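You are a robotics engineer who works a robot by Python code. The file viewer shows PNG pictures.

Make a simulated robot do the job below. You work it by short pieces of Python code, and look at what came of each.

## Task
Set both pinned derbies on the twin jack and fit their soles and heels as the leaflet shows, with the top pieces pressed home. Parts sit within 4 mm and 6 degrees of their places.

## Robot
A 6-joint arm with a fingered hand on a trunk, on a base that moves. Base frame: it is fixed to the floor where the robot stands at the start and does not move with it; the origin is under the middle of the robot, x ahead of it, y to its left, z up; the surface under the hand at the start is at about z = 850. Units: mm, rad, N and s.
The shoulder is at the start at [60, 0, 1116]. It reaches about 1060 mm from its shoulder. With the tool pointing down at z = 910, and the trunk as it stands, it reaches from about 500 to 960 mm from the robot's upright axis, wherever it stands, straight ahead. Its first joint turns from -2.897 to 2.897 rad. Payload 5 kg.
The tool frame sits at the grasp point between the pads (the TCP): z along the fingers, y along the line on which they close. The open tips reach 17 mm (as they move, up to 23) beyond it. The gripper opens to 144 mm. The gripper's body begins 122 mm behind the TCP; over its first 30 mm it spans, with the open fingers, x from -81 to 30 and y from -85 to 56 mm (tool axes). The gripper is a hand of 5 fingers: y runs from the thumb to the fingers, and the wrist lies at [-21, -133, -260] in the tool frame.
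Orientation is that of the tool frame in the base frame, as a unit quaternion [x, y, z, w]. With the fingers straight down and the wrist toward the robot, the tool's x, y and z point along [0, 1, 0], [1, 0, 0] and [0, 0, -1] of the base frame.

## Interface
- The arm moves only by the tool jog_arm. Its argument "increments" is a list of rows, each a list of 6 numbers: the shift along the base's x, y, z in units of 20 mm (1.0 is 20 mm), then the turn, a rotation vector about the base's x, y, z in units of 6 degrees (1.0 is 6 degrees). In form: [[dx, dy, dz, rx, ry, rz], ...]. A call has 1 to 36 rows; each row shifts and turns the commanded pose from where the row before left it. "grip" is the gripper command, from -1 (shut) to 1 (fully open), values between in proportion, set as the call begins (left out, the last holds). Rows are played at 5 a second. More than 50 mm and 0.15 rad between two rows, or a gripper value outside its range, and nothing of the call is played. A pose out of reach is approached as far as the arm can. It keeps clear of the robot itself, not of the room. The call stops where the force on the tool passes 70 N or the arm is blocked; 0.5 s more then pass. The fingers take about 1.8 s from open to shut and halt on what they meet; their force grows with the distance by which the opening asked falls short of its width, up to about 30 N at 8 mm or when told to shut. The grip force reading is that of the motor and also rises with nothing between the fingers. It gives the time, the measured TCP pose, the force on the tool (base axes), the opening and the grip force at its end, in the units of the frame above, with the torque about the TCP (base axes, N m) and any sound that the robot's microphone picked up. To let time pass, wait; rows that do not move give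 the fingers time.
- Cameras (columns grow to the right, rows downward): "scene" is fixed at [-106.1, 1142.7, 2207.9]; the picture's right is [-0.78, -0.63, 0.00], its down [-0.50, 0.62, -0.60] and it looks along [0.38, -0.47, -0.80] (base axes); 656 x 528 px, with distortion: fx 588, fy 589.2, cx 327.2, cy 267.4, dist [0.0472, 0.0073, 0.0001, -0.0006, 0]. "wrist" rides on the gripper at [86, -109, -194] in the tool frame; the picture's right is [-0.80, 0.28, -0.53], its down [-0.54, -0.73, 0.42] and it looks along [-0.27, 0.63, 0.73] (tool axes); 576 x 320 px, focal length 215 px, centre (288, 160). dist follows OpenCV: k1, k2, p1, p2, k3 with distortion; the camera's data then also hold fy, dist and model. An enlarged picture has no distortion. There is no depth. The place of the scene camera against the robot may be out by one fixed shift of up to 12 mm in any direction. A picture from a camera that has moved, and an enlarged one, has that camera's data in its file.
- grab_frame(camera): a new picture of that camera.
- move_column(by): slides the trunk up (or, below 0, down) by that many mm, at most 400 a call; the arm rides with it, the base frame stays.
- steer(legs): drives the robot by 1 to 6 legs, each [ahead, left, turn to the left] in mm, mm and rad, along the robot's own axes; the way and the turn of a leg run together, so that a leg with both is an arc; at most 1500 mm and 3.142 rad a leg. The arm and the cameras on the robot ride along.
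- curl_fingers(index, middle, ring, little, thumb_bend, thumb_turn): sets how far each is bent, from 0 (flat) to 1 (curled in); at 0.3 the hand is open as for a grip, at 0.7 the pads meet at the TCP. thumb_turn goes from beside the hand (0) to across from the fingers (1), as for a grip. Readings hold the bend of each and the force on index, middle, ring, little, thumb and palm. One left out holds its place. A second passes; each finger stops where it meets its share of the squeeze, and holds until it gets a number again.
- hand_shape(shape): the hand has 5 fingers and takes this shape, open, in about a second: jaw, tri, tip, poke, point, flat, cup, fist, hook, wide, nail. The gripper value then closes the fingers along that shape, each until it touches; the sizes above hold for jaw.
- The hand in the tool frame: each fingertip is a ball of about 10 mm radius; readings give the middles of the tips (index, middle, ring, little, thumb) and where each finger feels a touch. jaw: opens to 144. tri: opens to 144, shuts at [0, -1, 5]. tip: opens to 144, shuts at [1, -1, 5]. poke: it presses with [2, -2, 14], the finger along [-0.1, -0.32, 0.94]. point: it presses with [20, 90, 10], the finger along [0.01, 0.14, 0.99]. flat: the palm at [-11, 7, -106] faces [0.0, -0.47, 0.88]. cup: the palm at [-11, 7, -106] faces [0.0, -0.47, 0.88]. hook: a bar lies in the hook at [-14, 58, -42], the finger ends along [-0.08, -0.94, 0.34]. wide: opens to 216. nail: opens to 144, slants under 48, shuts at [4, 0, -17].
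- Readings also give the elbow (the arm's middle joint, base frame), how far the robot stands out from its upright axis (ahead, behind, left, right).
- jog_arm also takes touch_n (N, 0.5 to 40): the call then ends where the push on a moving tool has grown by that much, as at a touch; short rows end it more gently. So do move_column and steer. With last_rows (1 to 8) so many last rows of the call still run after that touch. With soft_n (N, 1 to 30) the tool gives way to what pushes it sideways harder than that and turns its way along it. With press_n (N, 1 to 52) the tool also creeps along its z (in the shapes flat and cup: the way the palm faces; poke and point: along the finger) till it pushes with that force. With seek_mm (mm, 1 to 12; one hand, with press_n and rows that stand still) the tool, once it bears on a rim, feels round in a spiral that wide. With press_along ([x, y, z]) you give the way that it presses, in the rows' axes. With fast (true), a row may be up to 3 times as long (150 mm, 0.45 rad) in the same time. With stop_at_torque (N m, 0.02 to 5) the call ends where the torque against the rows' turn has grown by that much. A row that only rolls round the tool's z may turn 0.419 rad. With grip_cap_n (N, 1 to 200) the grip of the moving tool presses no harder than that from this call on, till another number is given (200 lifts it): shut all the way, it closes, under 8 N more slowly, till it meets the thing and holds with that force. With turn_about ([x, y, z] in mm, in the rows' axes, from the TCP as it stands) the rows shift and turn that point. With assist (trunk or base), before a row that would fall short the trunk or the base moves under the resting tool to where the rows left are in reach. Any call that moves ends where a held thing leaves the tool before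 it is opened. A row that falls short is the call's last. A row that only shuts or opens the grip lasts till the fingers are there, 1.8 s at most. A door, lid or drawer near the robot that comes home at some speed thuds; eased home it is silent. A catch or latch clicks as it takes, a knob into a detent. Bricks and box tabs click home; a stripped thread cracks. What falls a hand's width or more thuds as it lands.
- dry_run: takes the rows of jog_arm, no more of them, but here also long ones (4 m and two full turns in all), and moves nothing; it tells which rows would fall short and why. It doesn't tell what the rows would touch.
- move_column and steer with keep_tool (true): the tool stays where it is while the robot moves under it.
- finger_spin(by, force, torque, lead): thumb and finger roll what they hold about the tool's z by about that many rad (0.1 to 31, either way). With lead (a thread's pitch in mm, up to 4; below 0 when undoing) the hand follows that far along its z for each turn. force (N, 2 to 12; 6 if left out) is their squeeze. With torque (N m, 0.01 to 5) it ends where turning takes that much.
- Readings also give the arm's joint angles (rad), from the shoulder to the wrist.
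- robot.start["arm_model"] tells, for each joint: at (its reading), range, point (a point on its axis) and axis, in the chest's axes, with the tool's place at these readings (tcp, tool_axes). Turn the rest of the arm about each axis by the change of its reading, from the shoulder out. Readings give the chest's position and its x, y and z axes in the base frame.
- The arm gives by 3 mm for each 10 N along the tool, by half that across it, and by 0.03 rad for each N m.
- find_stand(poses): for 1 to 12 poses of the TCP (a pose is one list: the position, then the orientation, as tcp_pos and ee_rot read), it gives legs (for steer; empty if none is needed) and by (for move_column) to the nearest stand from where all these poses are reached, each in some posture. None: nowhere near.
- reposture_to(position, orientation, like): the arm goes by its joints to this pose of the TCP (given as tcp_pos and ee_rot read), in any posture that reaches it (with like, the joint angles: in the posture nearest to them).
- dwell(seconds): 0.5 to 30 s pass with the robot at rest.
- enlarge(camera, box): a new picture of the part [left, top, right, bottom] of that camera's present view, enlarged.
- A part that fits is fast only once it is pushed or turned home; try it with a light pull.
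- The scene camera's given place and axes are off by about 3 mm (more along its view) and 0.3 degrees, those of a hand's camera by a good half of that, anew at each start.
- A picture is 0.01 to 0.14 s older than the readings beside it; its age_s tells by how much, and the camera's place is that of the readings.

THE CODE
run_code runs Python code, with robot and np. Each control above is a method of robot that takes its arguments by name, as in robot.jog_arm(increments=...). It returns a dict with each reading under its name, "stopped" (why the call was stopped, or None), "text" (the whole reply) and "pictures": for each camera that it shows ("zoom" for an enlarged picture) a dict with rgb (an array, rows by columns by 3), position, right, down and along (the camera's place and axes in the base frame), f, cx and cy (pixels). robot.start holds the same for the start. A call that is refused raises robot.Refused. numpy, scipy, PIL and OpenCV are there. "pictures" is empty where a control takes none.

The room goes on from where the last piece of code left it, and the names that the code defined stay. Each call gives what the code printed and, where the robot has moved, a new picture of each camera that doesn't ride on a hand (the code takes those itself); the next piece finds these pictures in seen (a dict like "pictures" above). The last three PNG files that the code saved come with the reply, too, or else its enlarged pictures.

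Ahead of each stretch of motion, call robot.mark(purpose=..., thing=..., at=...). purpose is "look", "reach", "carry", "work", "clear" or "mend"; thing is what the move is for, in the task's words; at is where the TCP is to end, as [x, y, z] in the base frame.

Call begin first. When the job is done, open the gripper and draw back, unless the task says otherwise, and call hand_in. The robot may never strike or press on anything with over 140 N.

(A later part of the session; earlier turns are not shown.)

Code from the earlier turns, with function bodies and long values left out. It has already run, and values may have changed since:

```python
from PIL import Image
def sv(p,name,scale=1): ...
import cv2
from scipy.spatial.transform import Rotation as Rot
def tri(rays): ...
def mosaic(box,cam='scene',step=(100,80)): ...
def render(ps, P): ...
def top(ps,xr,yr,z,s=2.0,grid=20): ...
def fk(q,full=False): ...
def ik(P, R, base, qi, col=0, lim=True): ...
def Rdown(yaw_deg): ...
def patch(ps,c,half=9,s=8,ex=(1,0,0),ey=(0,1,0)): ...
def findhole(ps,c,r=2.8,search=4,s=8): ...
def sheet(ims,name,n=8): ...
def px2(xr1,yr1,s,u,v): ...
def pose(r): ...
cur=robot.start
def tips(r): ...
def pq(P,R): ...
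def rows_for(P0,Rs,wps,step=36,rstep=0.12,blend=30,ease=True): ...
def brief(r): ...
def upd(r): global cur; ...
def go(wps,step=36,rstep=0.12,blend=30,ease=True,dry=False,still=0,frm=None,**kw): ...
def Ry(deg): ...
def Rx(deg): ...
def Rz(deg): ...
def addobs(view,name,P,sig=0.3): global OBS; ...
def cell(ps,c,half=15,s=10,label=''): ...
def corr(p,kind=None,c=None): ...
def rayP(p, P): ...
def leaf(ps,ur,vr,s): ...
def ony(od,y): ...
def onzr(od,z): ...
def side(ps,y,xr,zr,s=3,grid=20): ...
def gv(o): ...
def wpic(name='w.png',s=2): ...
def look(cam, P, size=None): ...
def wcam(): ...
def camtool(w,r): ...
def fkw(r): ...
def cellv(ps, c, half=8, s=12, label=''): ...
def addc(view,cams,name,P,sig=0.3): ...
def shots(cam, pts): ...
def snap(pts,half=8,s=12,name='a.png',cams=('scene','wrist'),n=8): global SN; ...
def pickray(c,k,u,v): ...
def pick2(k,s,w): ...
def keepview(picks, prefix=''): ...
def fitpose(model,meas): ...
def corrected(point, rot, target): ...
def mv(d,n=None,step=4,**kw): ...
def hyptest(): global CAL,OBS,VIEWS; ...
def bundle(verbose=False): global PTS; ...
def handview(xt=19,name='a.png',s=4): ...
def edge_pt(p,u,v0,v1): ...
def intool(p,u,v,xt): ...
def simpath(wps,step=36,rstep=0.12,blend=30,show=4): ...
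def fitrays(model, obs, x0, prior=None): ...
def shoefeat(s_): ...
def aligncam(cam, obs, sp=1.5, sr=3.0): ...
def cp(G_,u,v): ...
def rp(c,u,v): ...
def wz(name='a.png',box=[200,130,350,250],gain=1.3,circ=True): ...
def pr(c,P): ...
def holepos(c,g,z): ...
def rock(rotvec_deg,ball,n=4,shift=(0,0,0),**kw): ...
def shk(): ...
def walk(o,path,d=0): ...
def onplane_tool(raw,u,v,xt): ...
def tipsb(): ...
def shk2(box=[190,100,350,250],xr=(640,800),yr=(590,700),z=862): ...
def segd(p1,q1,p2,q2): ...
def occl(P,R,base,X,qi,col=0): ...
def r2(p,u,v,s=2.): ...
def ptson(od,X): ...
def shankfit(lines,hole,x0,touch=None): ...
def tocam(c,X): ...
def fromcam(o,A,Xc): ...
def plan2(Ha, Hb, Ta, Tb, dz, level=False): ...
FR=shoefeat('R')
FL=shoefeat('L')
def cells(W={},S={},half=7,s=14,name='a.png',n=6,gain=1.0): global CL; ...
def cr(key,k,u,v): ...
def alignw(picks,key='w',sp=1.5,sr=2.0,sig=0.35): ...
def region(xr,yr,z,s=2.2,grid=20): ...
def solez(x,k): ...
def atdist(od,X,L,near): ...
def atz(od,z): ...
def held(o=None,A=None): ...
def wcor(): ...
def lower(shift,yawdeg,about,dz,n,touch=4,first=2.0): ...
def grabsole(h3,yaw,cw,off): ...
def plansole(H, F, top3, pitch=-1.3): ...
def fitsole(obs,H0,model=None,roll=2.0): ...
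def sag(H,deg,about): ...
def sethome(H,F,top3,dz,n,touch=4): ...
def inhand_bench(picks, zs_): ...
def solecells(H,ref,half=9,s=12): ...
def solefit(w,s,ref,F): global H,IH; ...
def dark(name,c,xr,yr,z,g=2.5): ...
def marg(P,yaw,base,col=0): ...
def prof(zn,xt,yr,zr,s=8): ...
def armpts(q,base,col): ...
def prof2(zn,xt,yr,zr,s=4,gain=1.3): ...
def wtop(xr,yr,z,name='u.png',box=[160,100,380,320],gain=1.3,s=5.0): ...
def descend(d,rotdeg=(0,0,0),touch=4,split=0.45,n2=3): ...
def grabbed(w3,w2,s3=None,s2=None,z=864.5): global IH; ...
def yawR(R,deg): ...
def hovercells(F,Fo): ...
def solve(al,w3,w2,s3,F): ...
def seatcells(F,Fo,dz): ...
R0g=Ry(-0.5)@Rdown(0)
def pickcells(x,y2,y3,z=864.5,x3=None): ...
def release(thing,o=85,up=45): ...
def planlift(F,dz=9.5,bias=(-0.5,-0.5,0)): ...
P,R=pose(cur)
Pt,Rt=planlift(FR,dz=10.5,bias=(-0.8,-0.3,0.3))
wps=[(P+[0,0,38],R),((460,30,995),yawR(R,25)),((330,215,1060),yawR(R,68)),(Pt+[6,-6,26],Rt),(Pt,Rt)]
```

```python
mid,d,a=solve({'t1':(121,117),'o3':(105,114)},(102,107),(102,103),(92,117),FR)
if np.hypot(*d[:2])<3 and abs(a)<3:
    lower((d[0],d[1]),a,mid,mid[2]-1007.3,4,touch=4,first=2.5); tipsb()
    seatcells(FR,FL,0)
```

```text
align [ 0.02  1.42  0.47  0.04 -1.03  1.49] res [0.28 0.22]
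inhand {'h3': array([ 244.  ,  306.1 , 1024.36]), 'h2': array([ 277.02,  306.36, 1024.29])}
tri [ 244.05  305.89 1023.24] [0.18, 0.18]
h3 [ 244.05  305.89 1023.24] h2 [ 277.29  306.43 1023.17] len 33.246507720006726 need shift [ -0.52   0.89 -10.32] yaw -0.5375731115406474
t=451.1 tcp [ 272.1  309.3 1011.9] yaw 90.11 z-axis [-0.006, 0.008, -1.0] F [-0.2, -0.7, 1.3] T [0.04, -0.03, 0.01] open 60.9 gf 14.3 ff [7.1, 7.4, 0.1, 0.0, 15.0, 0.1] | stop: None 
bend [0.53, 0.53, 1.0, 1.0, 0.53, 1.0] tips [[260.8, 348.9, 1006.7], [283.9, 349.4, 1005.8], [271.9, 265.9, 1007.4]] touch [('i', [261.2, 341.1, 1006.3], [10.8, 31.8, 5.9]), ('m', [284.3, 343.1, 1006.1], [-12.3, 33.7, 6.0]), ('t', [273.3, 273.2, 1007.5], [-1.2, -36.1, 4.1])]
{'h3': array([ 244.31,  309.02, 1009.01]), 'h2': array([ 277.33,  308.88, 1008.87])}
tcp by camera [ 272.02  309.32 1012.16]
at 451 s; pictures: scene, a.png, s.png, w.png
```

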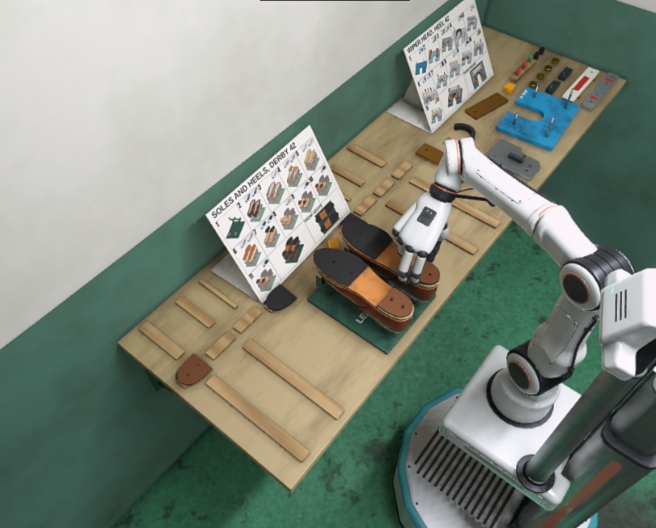

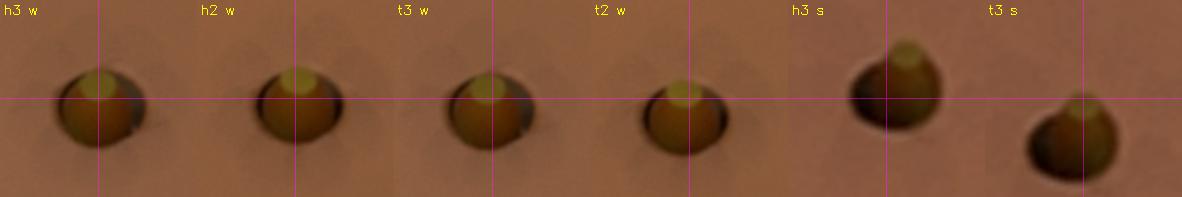

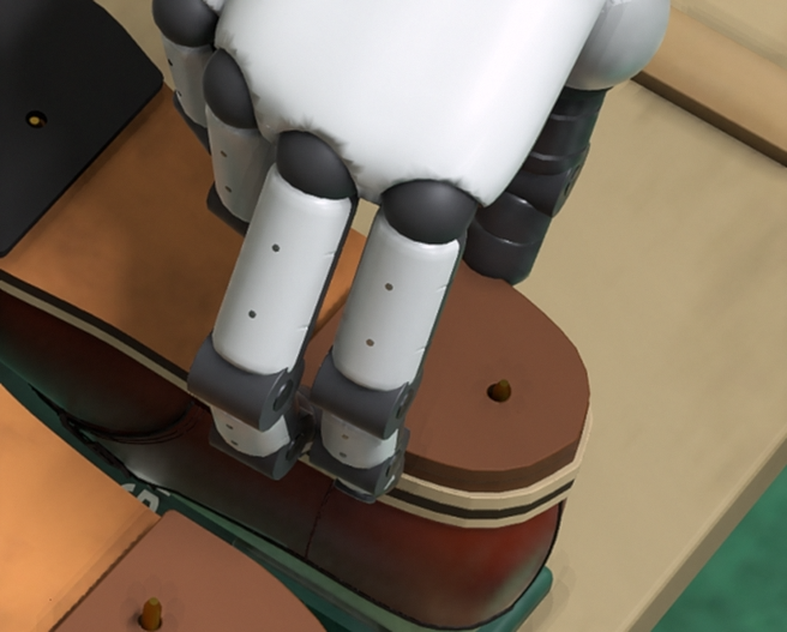

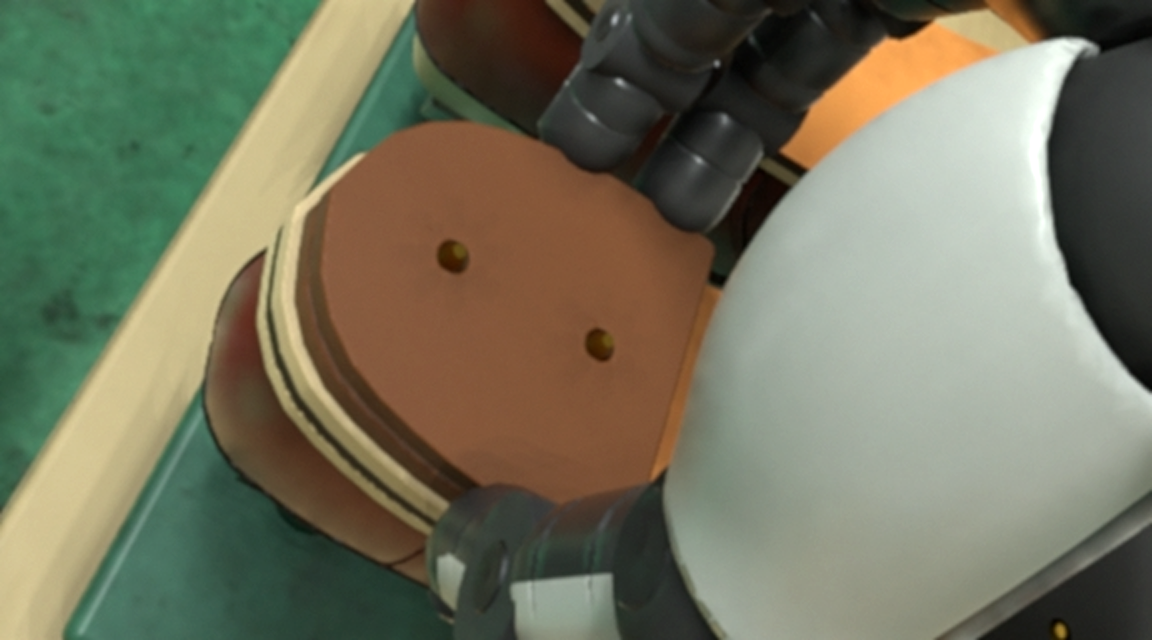

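```python
P,R=release('second brown lift on the right shoe')
Rg=Rot.from_rotvec([0,0,-12],degrees=True).as_matrix()@R0g
wps=[(P+[0,0,42],R),((305,440,1064),Rdown(72)),((420,690,1020),Rdown(22)),((572,826,945),Rg),((585,831.5,900),Rg)]
simpath(wps,step=38,rstep=0.12,show=4)
robot.mark(purpose='reach',thing='second brown lift for the left shoe',at=[585,831.5,868])
go(wps,step=38,rstep=0.12,still=1); tipsb()
Pc=wtop((520,680),(770,900),864.5,box=[160,90,380,320],s=5)
```

```text
t=452.8 tcp [ 272.1  309.1 1011.6] yaw 90.11 z-axis [-0.004, 0.008, -1.0] F [-0.1, -1.3, 0.5] T [-0.01, 0.02, 0.02] open 85.3 gf 0.0 ff [0.0, 0.1, 0.0, 0.0, 0.0, 0.0] | stop: None 
0 [ 272.1   309.1  1030.56] [ 0.38 -0.15  0.    1.84 -0.11  2.1  -2.66] 0.0
4 [ 304.33  433.1  1062.15] [ 0.06 -0.25  0.    1.85  0.13  1.68 -1.9 ] 0.0
8 [ 364.82  570.05 1041.11] [-0.36 -0.17  0.    1.84  0.04  1.06 -0.85] 0.0
12 [ 433.15  700.71 1013.42] [-0.68  0.15  0.    1.56 -0.54  0.98  0.21] 0.0
16 [538.68 796.18 961.44] [-0.77  0.69  0.    0.9  -0.91  1.34  0.6 ] 0.0
19 [585.  831.5 900. ] [-0.78  1.15  0.    0.26 -1.04  1.64  0.51] 0.0
max joint step 0.3398039797458774
t=458.0 tcp [583.2 830.2 899.4] yaw -12.18 z-axis [0.008, -0.004, -1.0] F [0.7, -0.2, -0.3] T [-0.02, 0.0, 0.0] open 85.4 gf 0.0 ff [0.0, 0.1, 0.0, 0.1, 0.0, 0.0] | stop: None 
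bend [0.46, 0.46, 0.95, 0.96, 0.46, 1.0] tips [[637.7, 830.9, 893.2], [632.5, 807.4, 893.9], [530.7, 841.8, 895.7]] touch []
tcp by camera [583.92 830.56 898.72]
at 458 s; pictures: scene, u.png
```

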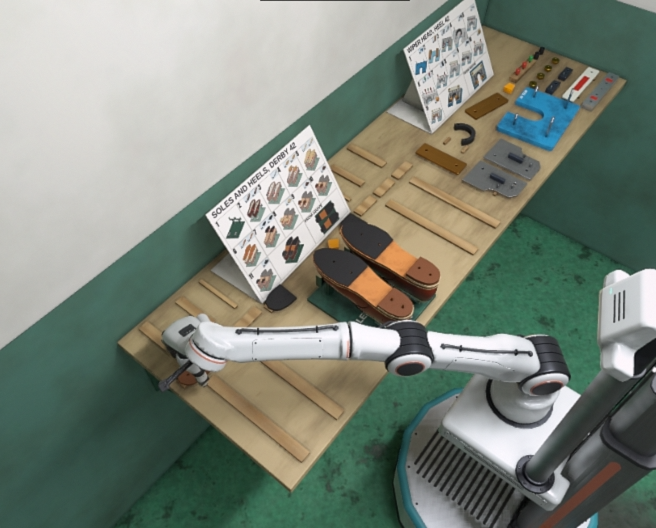

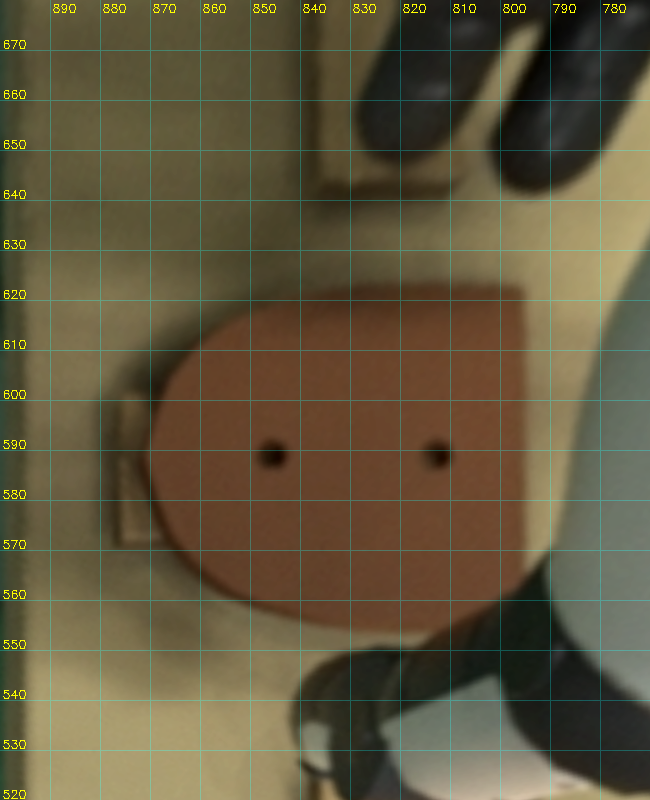

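```python
descend((0.4,1.2,-30.0),(0,0,0),touch=3); tipsb()
Pc=wtop((520,680),(770,900),865,box=[160,90,380,320],s=5)
```

```text
t=459.7 tcp [584.4 829.7 869.6] yaw -12.18 z-axis [0.008, -0.004, -1.0] F [0.6, -0.6, 0.3] T [-0.02, -0.04, 0.0] open 85.5 gf 0.1 ff [0.1, 0.1, 0.0, 0.1, 0.0, 0.0] | stop: None 
bend [0.46, 0.46, 0.95, 0.96, 0.46, 1.0] tips [[638.9, 830.4, 863.4], [633.7, 806.9, 864.1], [531.9, 841.3, 865.9]] touch []
tcp by camera [583.52 831.56 869.22]
at 460 s; pictures: scene, u.png
```

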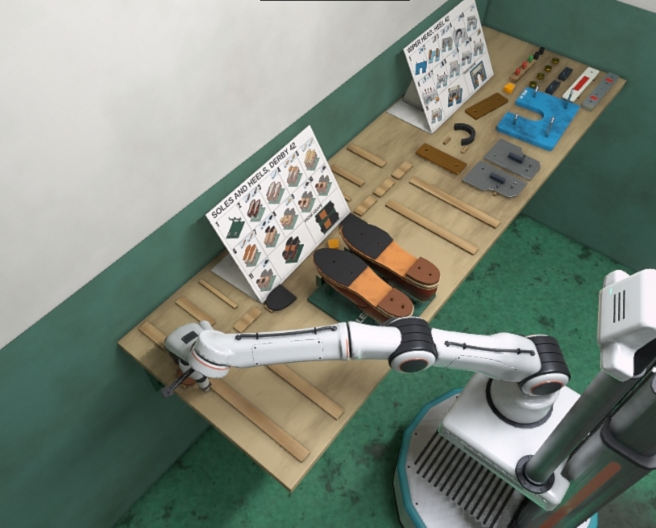

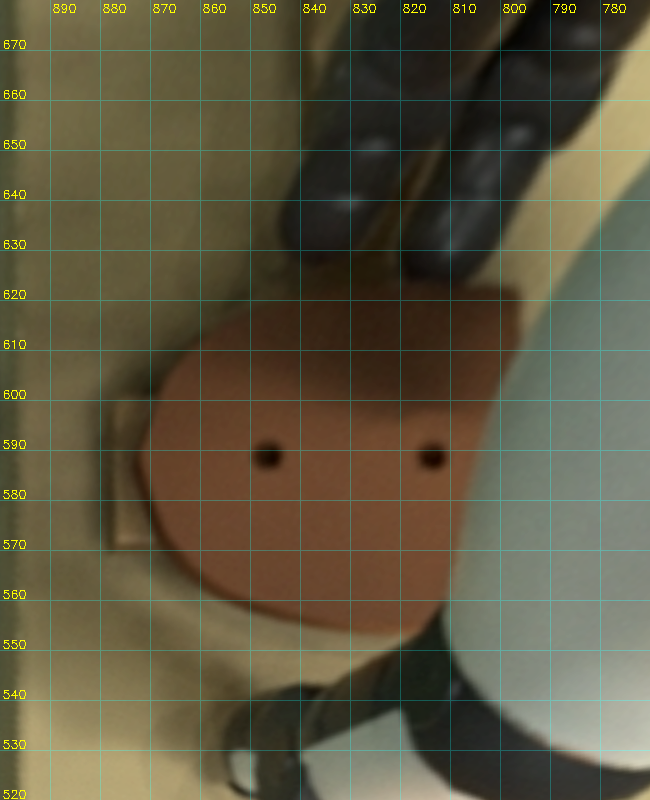

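```python
mv((-5.0,1.2,-0.7),n=2)
upd(robot.jog_arm(increments=[[0]*6]*4,grip=gv(47),grip_cap_n=15)); tipsb()
Pc=wtop((520,680),(770,900),865,box=[160,90,380,320],s=5)
c,Pc=wz('w.png',[200,110,360,300],gain=1.2)
```

```text
t=460.6 tcp [579.8 831.7 867.2] yaw -12.18 z-axis [0.008, -0.004, -1.0] F [0.0, -0.6, 0.2] T [0.01, -0.01, 0.01] open 85.5 gf 0.0 ff [0.1, 0.0, 0.0, 0.0, 0.4, 0.0] | stop: None 
t=462.3 tcp [579.8 831.8 867.5] yaw -12.18 z-axis [0.008, -0.004, -1.0] F [0.1, -0.3, 1.3] T [0.01, 0.01, 0.01] open 58.3 gf 14.9 ff [6.3, 8.4, 0.0, 0.1, 15.7, 0.0] | stop: None 
bend [0.55, 0.53, 1.0, 1.0, 0.53, 1.0] tips [[617.5, 835.8, 861.6], [617.0, 809.6, 861.9], [536.7, 840.3, 862.6]] touch [('i', [610.3, 835.2, 861.8], [9.8, 29.0, 5.9]), ('m', [608.2, 812.7, 861.4], [-12.7, 31.7, 6.4]), ('t', [544.9, 839.4, 862.2], [0.1, -35.8, 5.0])]
tcp by camera [579.92 833.46 868.62]
tcp by camera [579.92 833.46 868.62]
at 462 s; pictures: scene, u.png, w.png
```

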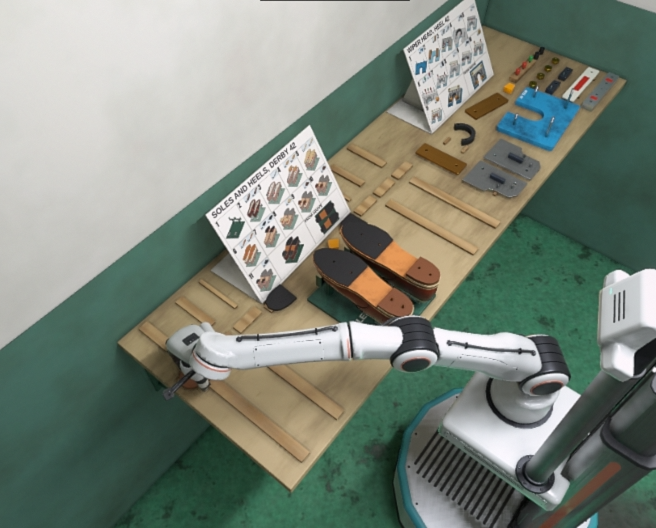

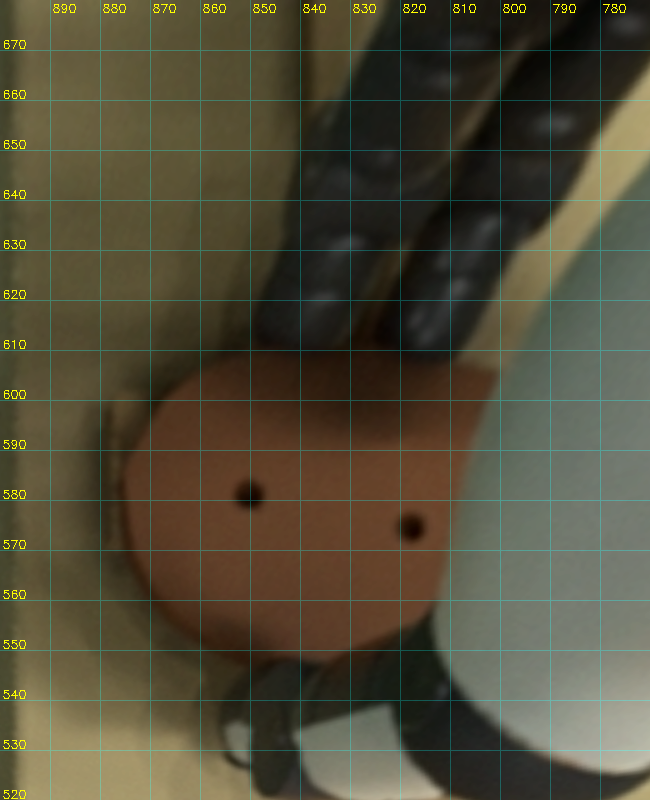

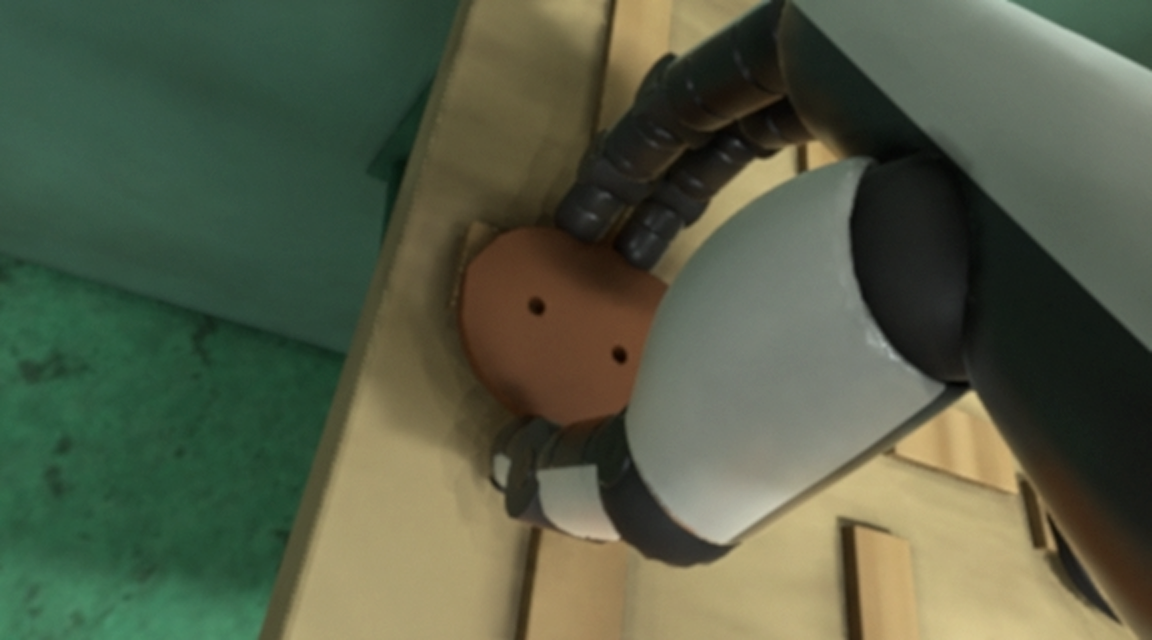

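```python
c,Pc=pickcells(574.6,817.8,850.2,x3=581,z=865)
```

```text
tcp by camera [579.92 833.46 868.62]
at 462 s; pictures: a.png, w.png
```

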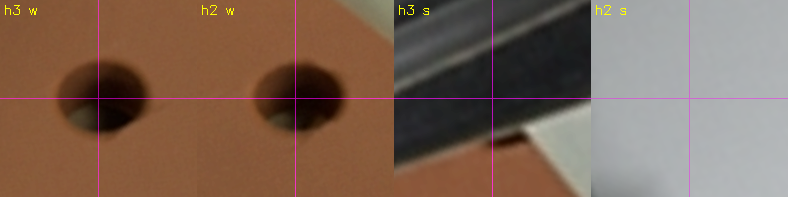

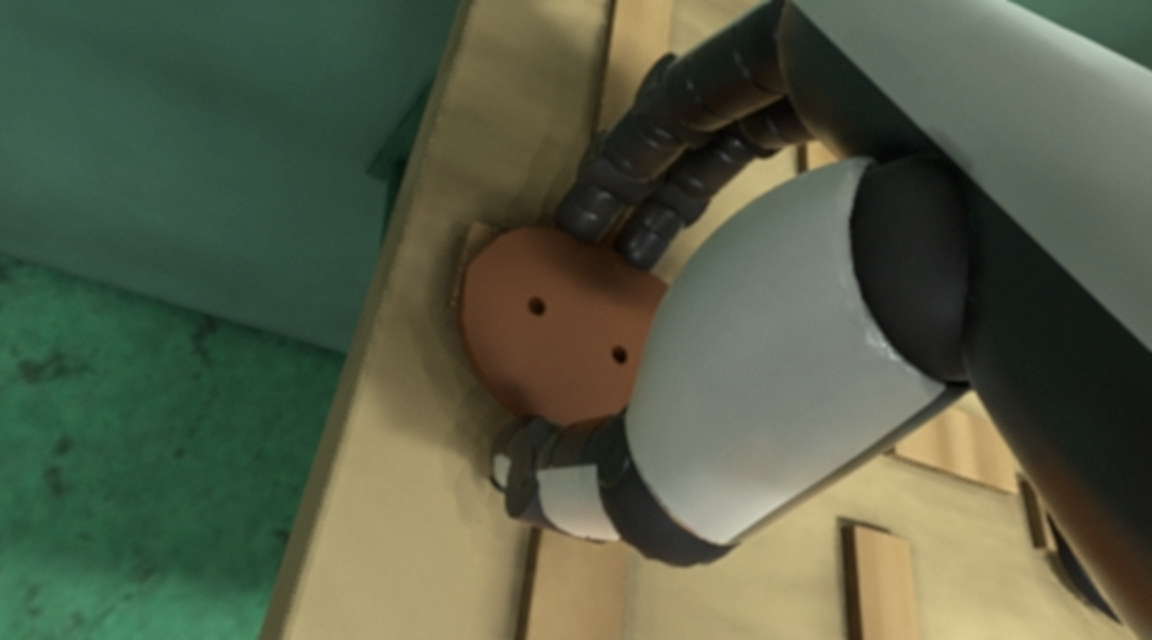

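```python
H3,H2=grabbed((103,97),(103,97),z=864.6)
P,R=pose(cur)
Pt,Rt=planlift(FL,dz=10.5,bias=(-1.0,0,0)); print(Pt,np.degrees(np.arctan2(Rt[1,1],Rt[0,1])))
wps=[(P+[-2,-2,34],R),((460,720,1000),yawR(R,32)),((330,530,1060),yawR(R,78)),(Pt+[6,6,26],Rt),(Pt,Rt)]
robot.mark(purpose='carry',thing='second brown lift for the left shoe',at=[float(x) for x in (Pt-[0,0,16]).round(1)])
go(wps,step=36,rstep=0.12,still=2); tipsb()
hovercells(FL,FR)
```

```text
[581.  849.7 864.6] [574.53 817.27 864.6 ] 33.067184618549604
[ 261.1   430.21 1025.83] 88.57779747407048
t=467.1 tcp [ 262.4  431.7 1027.6] yaw 88.97 z-axis [0.002, 0.01, -1.0] F [1.1, 0.2, 0.0] T [0.03, 0.03, 0.01] open 57.6 gf 14.8 ff [6.3, 8.2, 0.0, 0.1, 14.7, 0.1] | stop: None 
bend [0.55, 0.53, 1.0, 1.0, 0.53, 1.0] tips [[251.2, 467.9, 1021.7], [276.9, 472.5, 1022.0], [262.7, 386.4, 1023.3]] touch [('i', [253.3, 460.7, 1021.9], [9.6, 28.8, 6.0]), ('m', [275.9, 463.4, 1022.1], [-12.9, 31.9, 5.8]), ('t', [263.1, 396.2, 1022.8], [-1.3, -35.5, 4.4])]
{'h3': array([ 245.51,  430.07, 1024.24]), 'h2': array([ 278.57,  429.9 , 1024.17])}
at 467 s; pictures: scene, a.png, w.png, s.png
```

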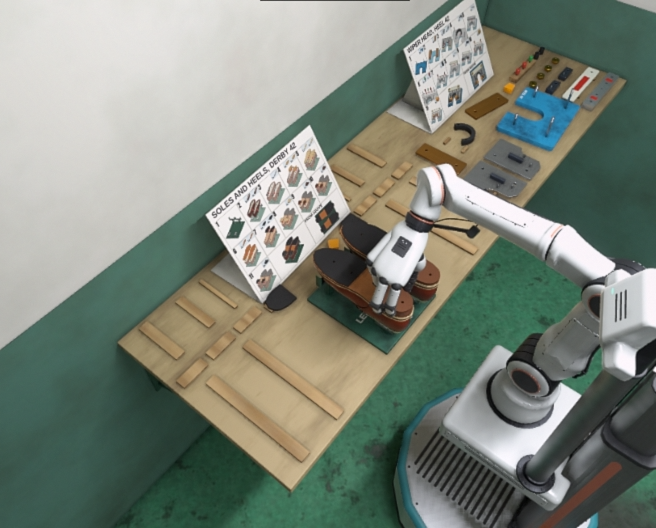

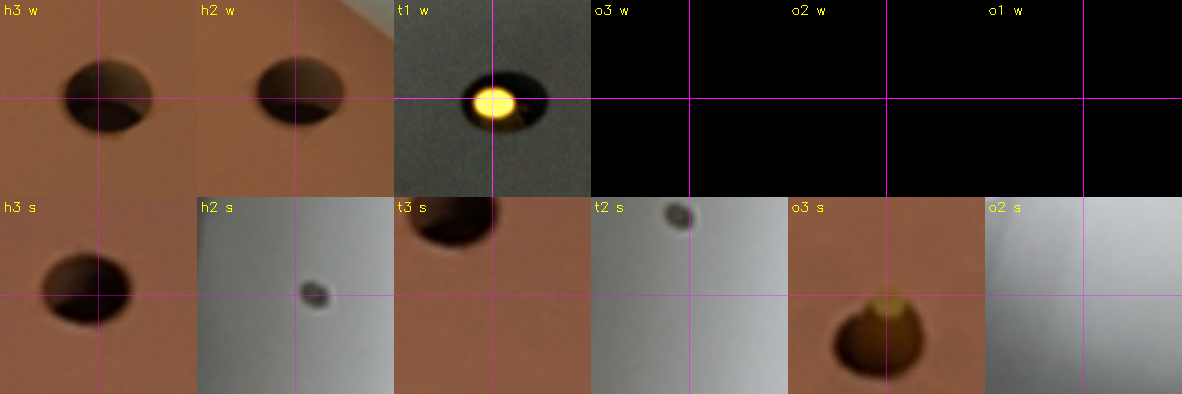

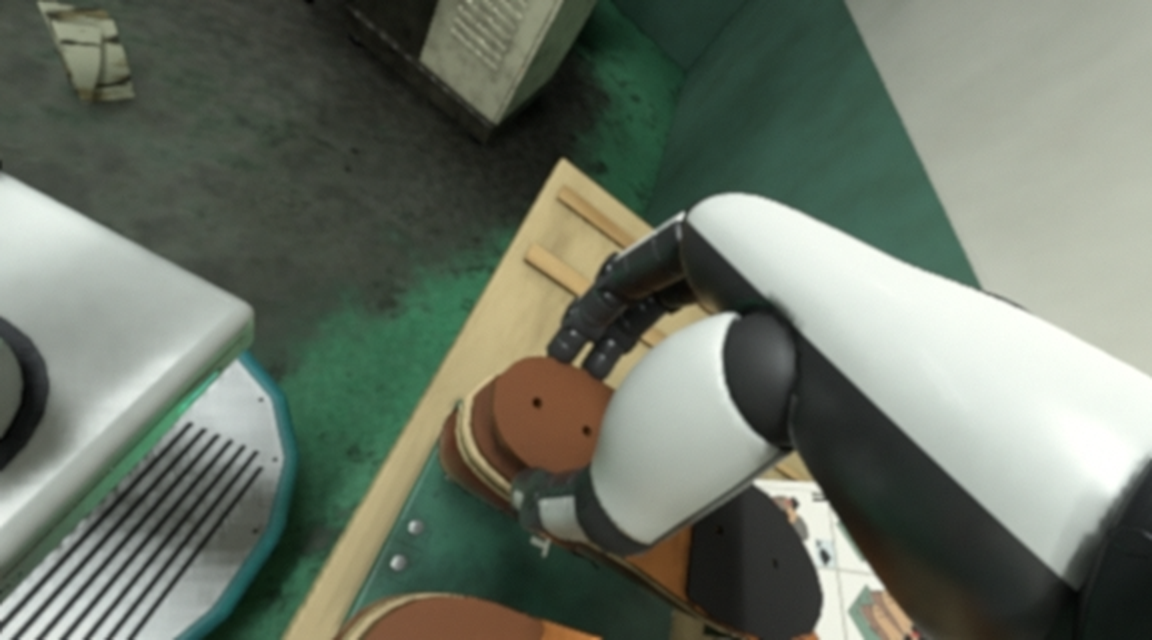

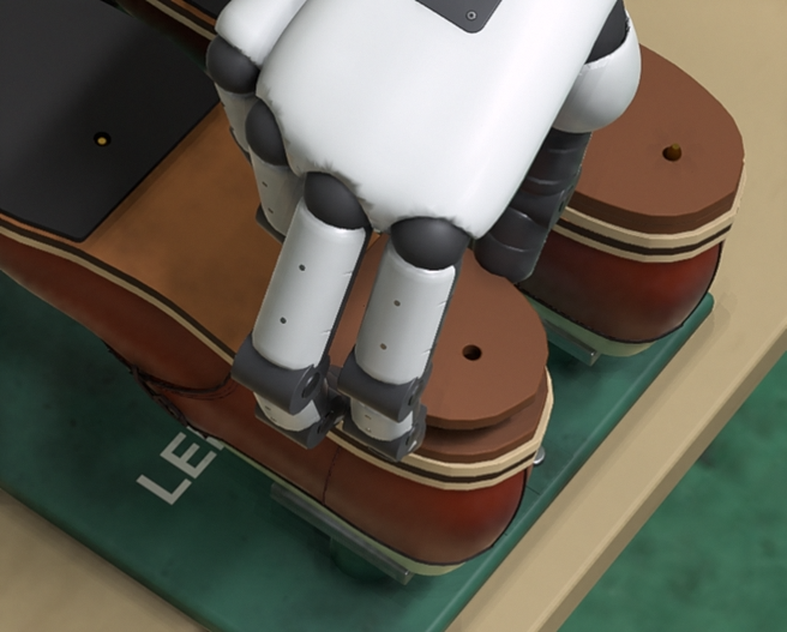

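```python
mid,d,a=solve({'t1':(100,103)},(108,97),(104,92),(87,92),FL)
if np.hypot(*d[:2])<4 and abs(a)<3:
    lower((d[0],d[1]),a,mid,mid[2]-1007.3,4,touch=4,first=2.5); tipsb()
    seatcells(FL,FR,0)
```

```text
align [ 0.12  0.18  0.22  0.11 -0.14  0.05] res [0.02]
inhand {'h3': array([ 245.65,  430.27, 1024.48]), 'h2': array([ 278.72,  430.1 , 1024.42])}
tri [ 246.37  430.02 1024.36] [0.03, 0.03]
h3 [ 246.37  430.02 1024.36] h2 [ 279.5   430.26 1024.29] len 33.12845785383671 need shift [ -2.11  -2.24 -11.9 ] yaw -0.934547372303556
t=469.0 tcp [ 258.8  427.6 1011.6] yaw 88.05 z-axis [0.0, 0.012, -1.0] F [-0.9, 0.0, 2.3] T [0.0, 0.0, -0.02] open 57.6 gf 15.1 ff [6.0, 8.5, 0.0, 0.0, 14.7, 0.0] | stop: stopped in row 5: the force on the tool changed by as much as was asked; the commanded pose now lies on the row's line, as far along as the tool got 
bend [0.55, 0.53, 1.0, 1.0, 0.53, 1.0] tips [[248.1, 464.0, 1005.8], [274.0, 468.2, 1006.1], [258.4, 382.3, 1007.3]] touch [('i', [250.5, 456.7, 1005.9], [9.3, 28.7, 6.0]), ('m', [273.1, 459.3, 1005.3], [-13.2, 32.1, 6.7]), ('t', [258.9, 391.6, 1006.9], [-1.3, -36.0, 4.3])]
{'h3': array([ 243.99,  427.18, 1007.7 ]), 'h2': array([ 277.05,  426.46, 1007.66])}
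tcp by camera [ 259.67  429.72 1011.9 ]
at 469 s; pictures: scene, a.png, s.png, w.png
```

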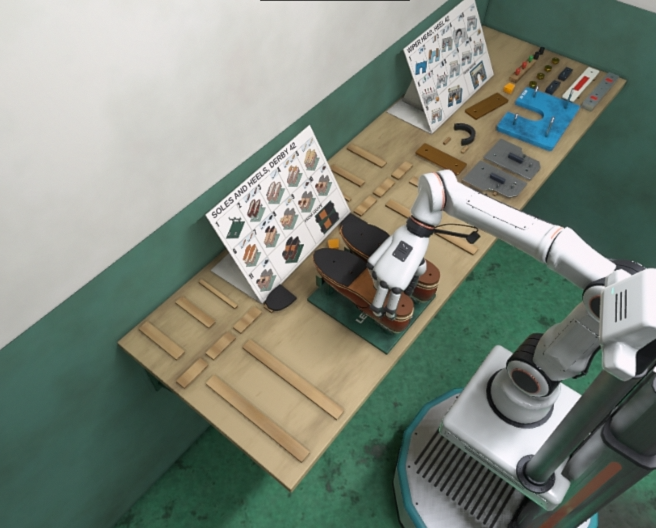

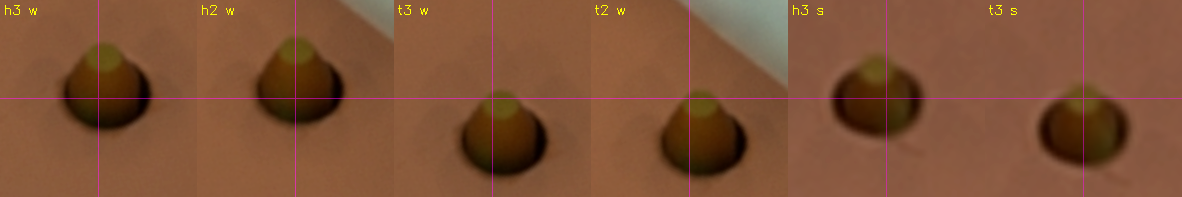

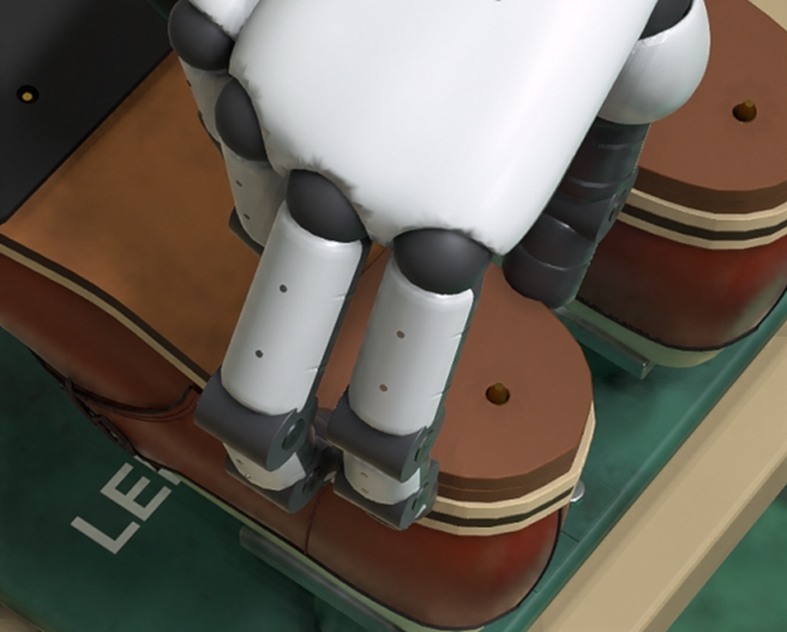

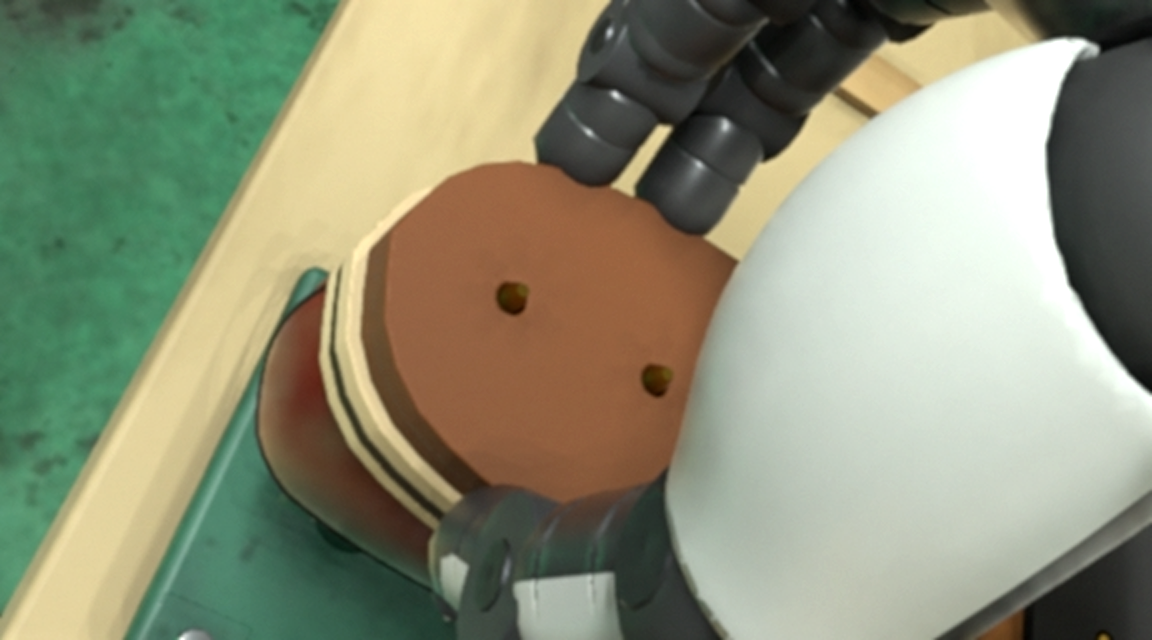

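```python
cTL=corr(shots('scene',[(x,y,866) for x in (540,570,600) for y in (490,530,570,590)]))
Image.fromarray(np.clip(top(cTL,(510,630),(470,610),866,s=7,grid=10)*1.8,0,255).astype(np.uint8)).save('t.png')
z1=corr(look('scene',(566,535,866),0.55)); Image.fromarray(np.clip(cv2.resize(z1['rgb'],None,fx=1.5,fy=1.5,interpolation=cv2.INTER_CUBIC)*1.8,0,255).astype(np.uint8)).save('u.png')
z2=robot.enlarge(camera='scene',box=[245,235,325,300])['pictures']['zoom']; sv(z2,'s.png',1.5)
```

```text
at 469 s; pictures: t.png, u.png, s.png
```

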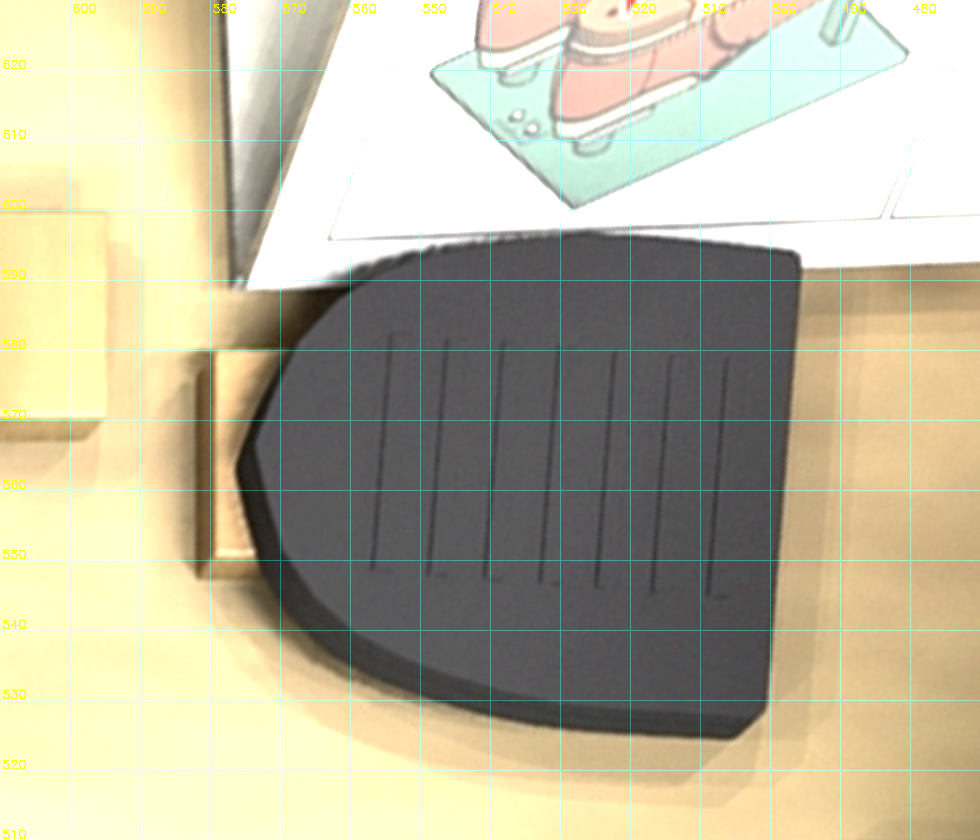

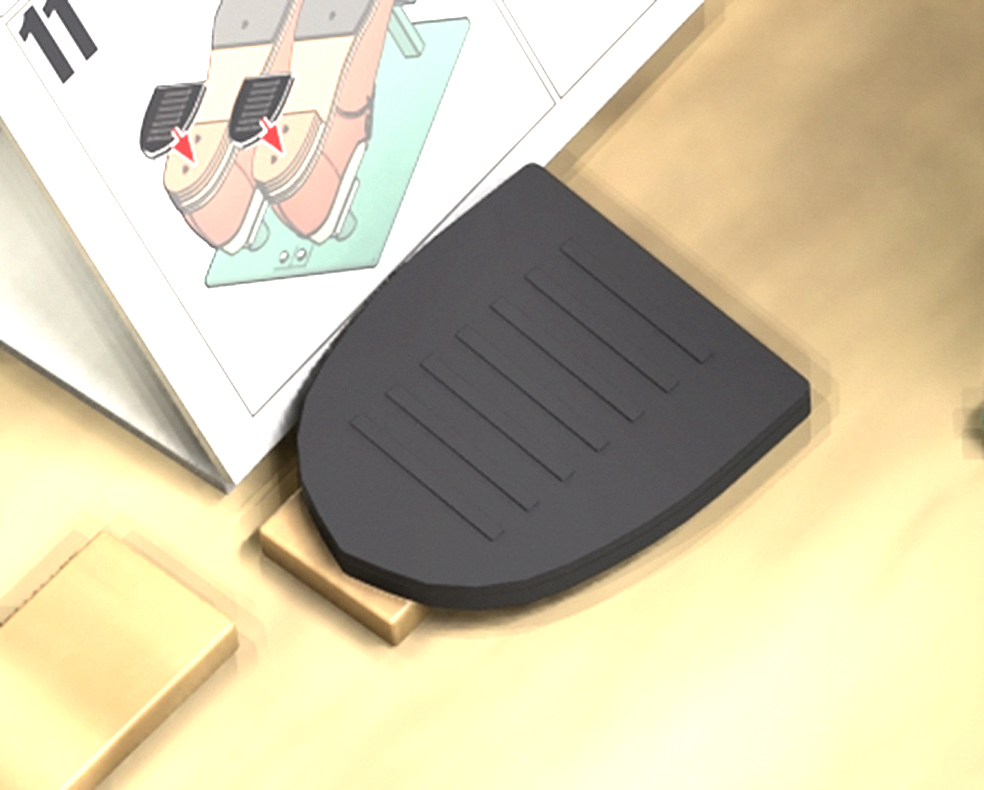

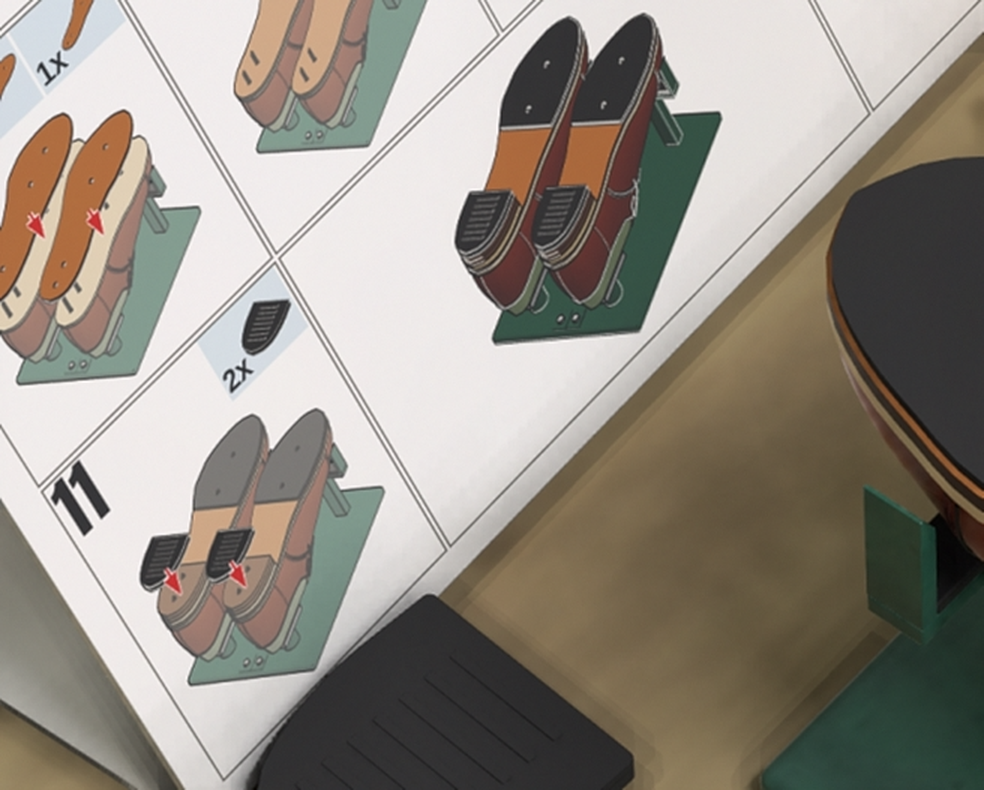

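```python
P,R=pose(cur)
def Rg_(yaw,lean=0.5):
    # lean a little toward the thumb
    return Rdown(yaw)@Rot.from_rotvec([-lean,0,0],degrees=True).as_matrix()
RT=Rg_(-94.2); print(RT.round(3), (RT@np.array([0,-50,0])).round(2))
wps=[(P+[0,0,42],R),((330,470,1066),Rdown(45)),((450,540,1066),Rdown(-25)),((548,545,1020),Rdown(-84)),((561,536.5,950),RT),((562,535.5,902),RT)]
simpath(wps,step=38,rstep=0.13,show=2)
go(wps,step=38,rstep=0.13,dry=True)
```

```text
[[ 1.   -0.07 -0.  ]
 [-0.07 -1.   -0.01]
 [ 0.    0.01 -1.  ]] [ 3.66 49.86 -0.44]
0 [ 258.8   427.6  1030.16] [ 0.09 -0.28  0.    1.96  0.08  1.83 -2.25] 0.0
2 [ 275.27  437.41 1056.47] [ 0.06 -0.3   0.    1.91  0.12  1.74 -2.01] 0.0
4 [ 299.34  451.74 1060.66] [ 0.   -0.33  0.    1.92  0.16  1.51 -1.65] 0.0
6 [ 323.42  466.08 1064.77] [-0.09 -0.34  0.    1.92  0.12  1.31 -1.24] 0.0
8 [ 348.11  480.56 1066.  ] [-0.2  -0.33  0.    1.91 -0.03  1.14 -0.8 ] 0.0
10 [ 373.06  495.12 1066.  ] [-0.32 -0.29  0.    1.88 -0.27  1.06 -0.32] 0.0
12 [ 398.01  509.67 1066.  ] [-0.42 -0.21  0.    1.81 -0.54  1.1   0.12] 0.0
14 [ 422.96  524.23 1066.  ] [-0.51 -0.09  0.    1.7  -0.79  1.24  0.46] 0.0
16 [ 447.85  537.72 1065.1 ] [-0.56  0.05  0.    1.55 -0.98  1.44  0.68] 0.0
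18 [ 472.15  541.13 1055.6 ] [-0.58  0.19  0.    1.4  -1.12  1.64  0.84] 0.0
20 [ 496.32  542.36 1044.26] [-0.58  0.36  0.    1.21 -1.24  1.87  0.92] 0.0
22 [ 520.5   543.6  1032.91] [-0.57  0.55  0.    0.95 -1.39  2.16  0.92] 0.0
24 [ 544.06  544.26 1018.08] [-0.54  0.82  0.    0.54 -1.72  2.61  0.7 ] 0.0
26 [558.76 537.93 957.36] [-0.51  1.    0.    0.39 -1.91  2.86  0.64] 0.0
28 [562.  535.5 902. ] [-0.51  0.94  0.    0.63 -1.53  2.47  1.09] 0.0
max joint step 0.3391326067873126
29 every row is in reach
fingertips at the last pose, as now bent (base frame): [[571.0, 500.0, 896.0], [546.0, 498.0, 896.0], [527.0, 546.0, 995.0], [510.0, 549.0, 1003.0], [565.0, 581.0, 897.0]]
at 469 s; pictures: scene
```

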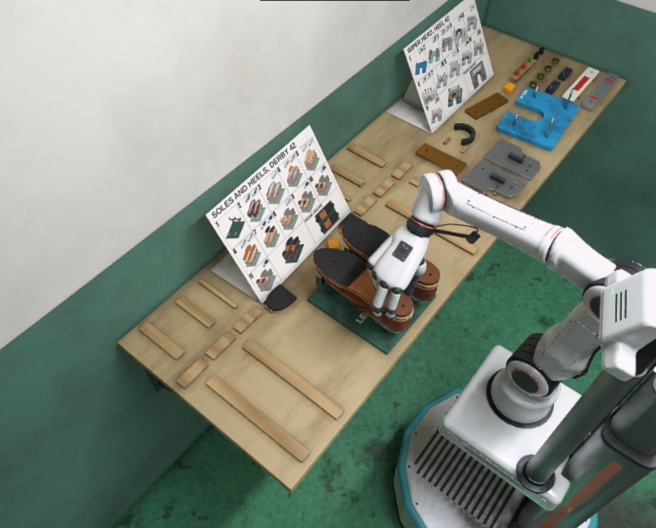

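```python
wps=[(P+[0,0,42],R),((330,470,1066),Rdown(45)),((445,545,1058),Rdown(-18)),((530,560,985),Rdown(-58)),((556,545,925),Rdown(-80)),((562,535.5,900),RT)]
simpath(wps,step=38,rstep=0.13,show=3)
P,R=release('second brown lift on the left shoe',o=86)
wps[0]=(P+[0,0,42],R)
robot.mark(purpose='reach',thing='top piece for the left shoe',at=[563,535.5,871])
go(wps,step=38,rstep=0.13,still=1); tipsb(); print(cur['joint angles'])
Pc=wtop((510,630),(470,610),867.3,box=[200,120,350,270],s=7,gain=2.0)
c,Pc=wz('w.png',[180,110,360,300],gain=1.5)
```

```text
0 [ 258.8   427.6  1030.29] [ 0.09 -0.28  0.    1.96  0.08  1.83 -2.25] 0.0
3 [ 287.59  444.75 1058.61] [ 0.03 -0.31  0.    1.92  0.15  1.62 -1.83] 0.0
6 [ 324.    466.46 1064.8 ] [-0.09 -0.34  0.    1.92  0.11  1.3  -1.23] 0.0
9 [ 363.43  491.8  1063.67] [-0.27 -0.3   0.    1.9  -0.15  1.07 -0.53] 0.0
12 [ 403.56  517.97 1060.88] [-0.44 -0.18  0.    1.8  -0.56  1.09  0.16] 0.0
15 [ 444.09  543.02 1055.77] [-0.55  0.01  0.    1.61 -0.9   1.33  0.62] 0.0
18 [ 490.17  552.97 1019.21] [-0.58  0.26  0.    1.4  -1.1   1.58  0.92] 0.0
21 [533.38 557.29 975.74] [-0.57  0.55  0.    1.1  -1.25  1.89  1.07] 0.0
24 [556.99 542.85 919.8 ] [-0.53  0.8   0.    0.82 -1.39  2.22  1.15] 0.0
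26 [562.  535.5 900. ] [-0.51  0.94  0.    0.64 -1.52  2.46  1.1 ] 0.0
max joint step 0.2454281803277849
t=470.7 tcp [ 258.3  427.5 1011.2] yaw 88.05 z-axis [0.0, 0.012, -1.0] F [-0.2, 0.5, -1.3] T [0.01, -0.01, 0.01] open 88.0 gf 0.0 ff [0.1, 0.0, 0.0, 0.1, 0.0, 0.1] | stop: None 
t=477.5 tcp [563.7 537.  899.6] yaw -94.47 z-axis [-0.004, -0.008, -1.0] F [-0.9, -0.5, 0.6] T [0.01, 0.01, 0.03] open 88.0 gf 0.0 ff [0.0, 0.1, 0.1, 0.0, 0.0, 0.0] | stop: None 
bend [0.46, 0.46, 0.95, 0.96, 0.45, 0.99] tips [[571.3, 482.4, 893.6], [548.0, 484.9, 893.4], [567.7, 591.8, 893.9]] touch []
[-0.501, 0.956, 0.0, 0.6, -1.548, 2.491, 1.066]
tcp by camera [563.38 539.74 900.61]
tcp by camera [563.38 539.74 900.61]
at 478 s; pictures: scene, u.png, w.png
```

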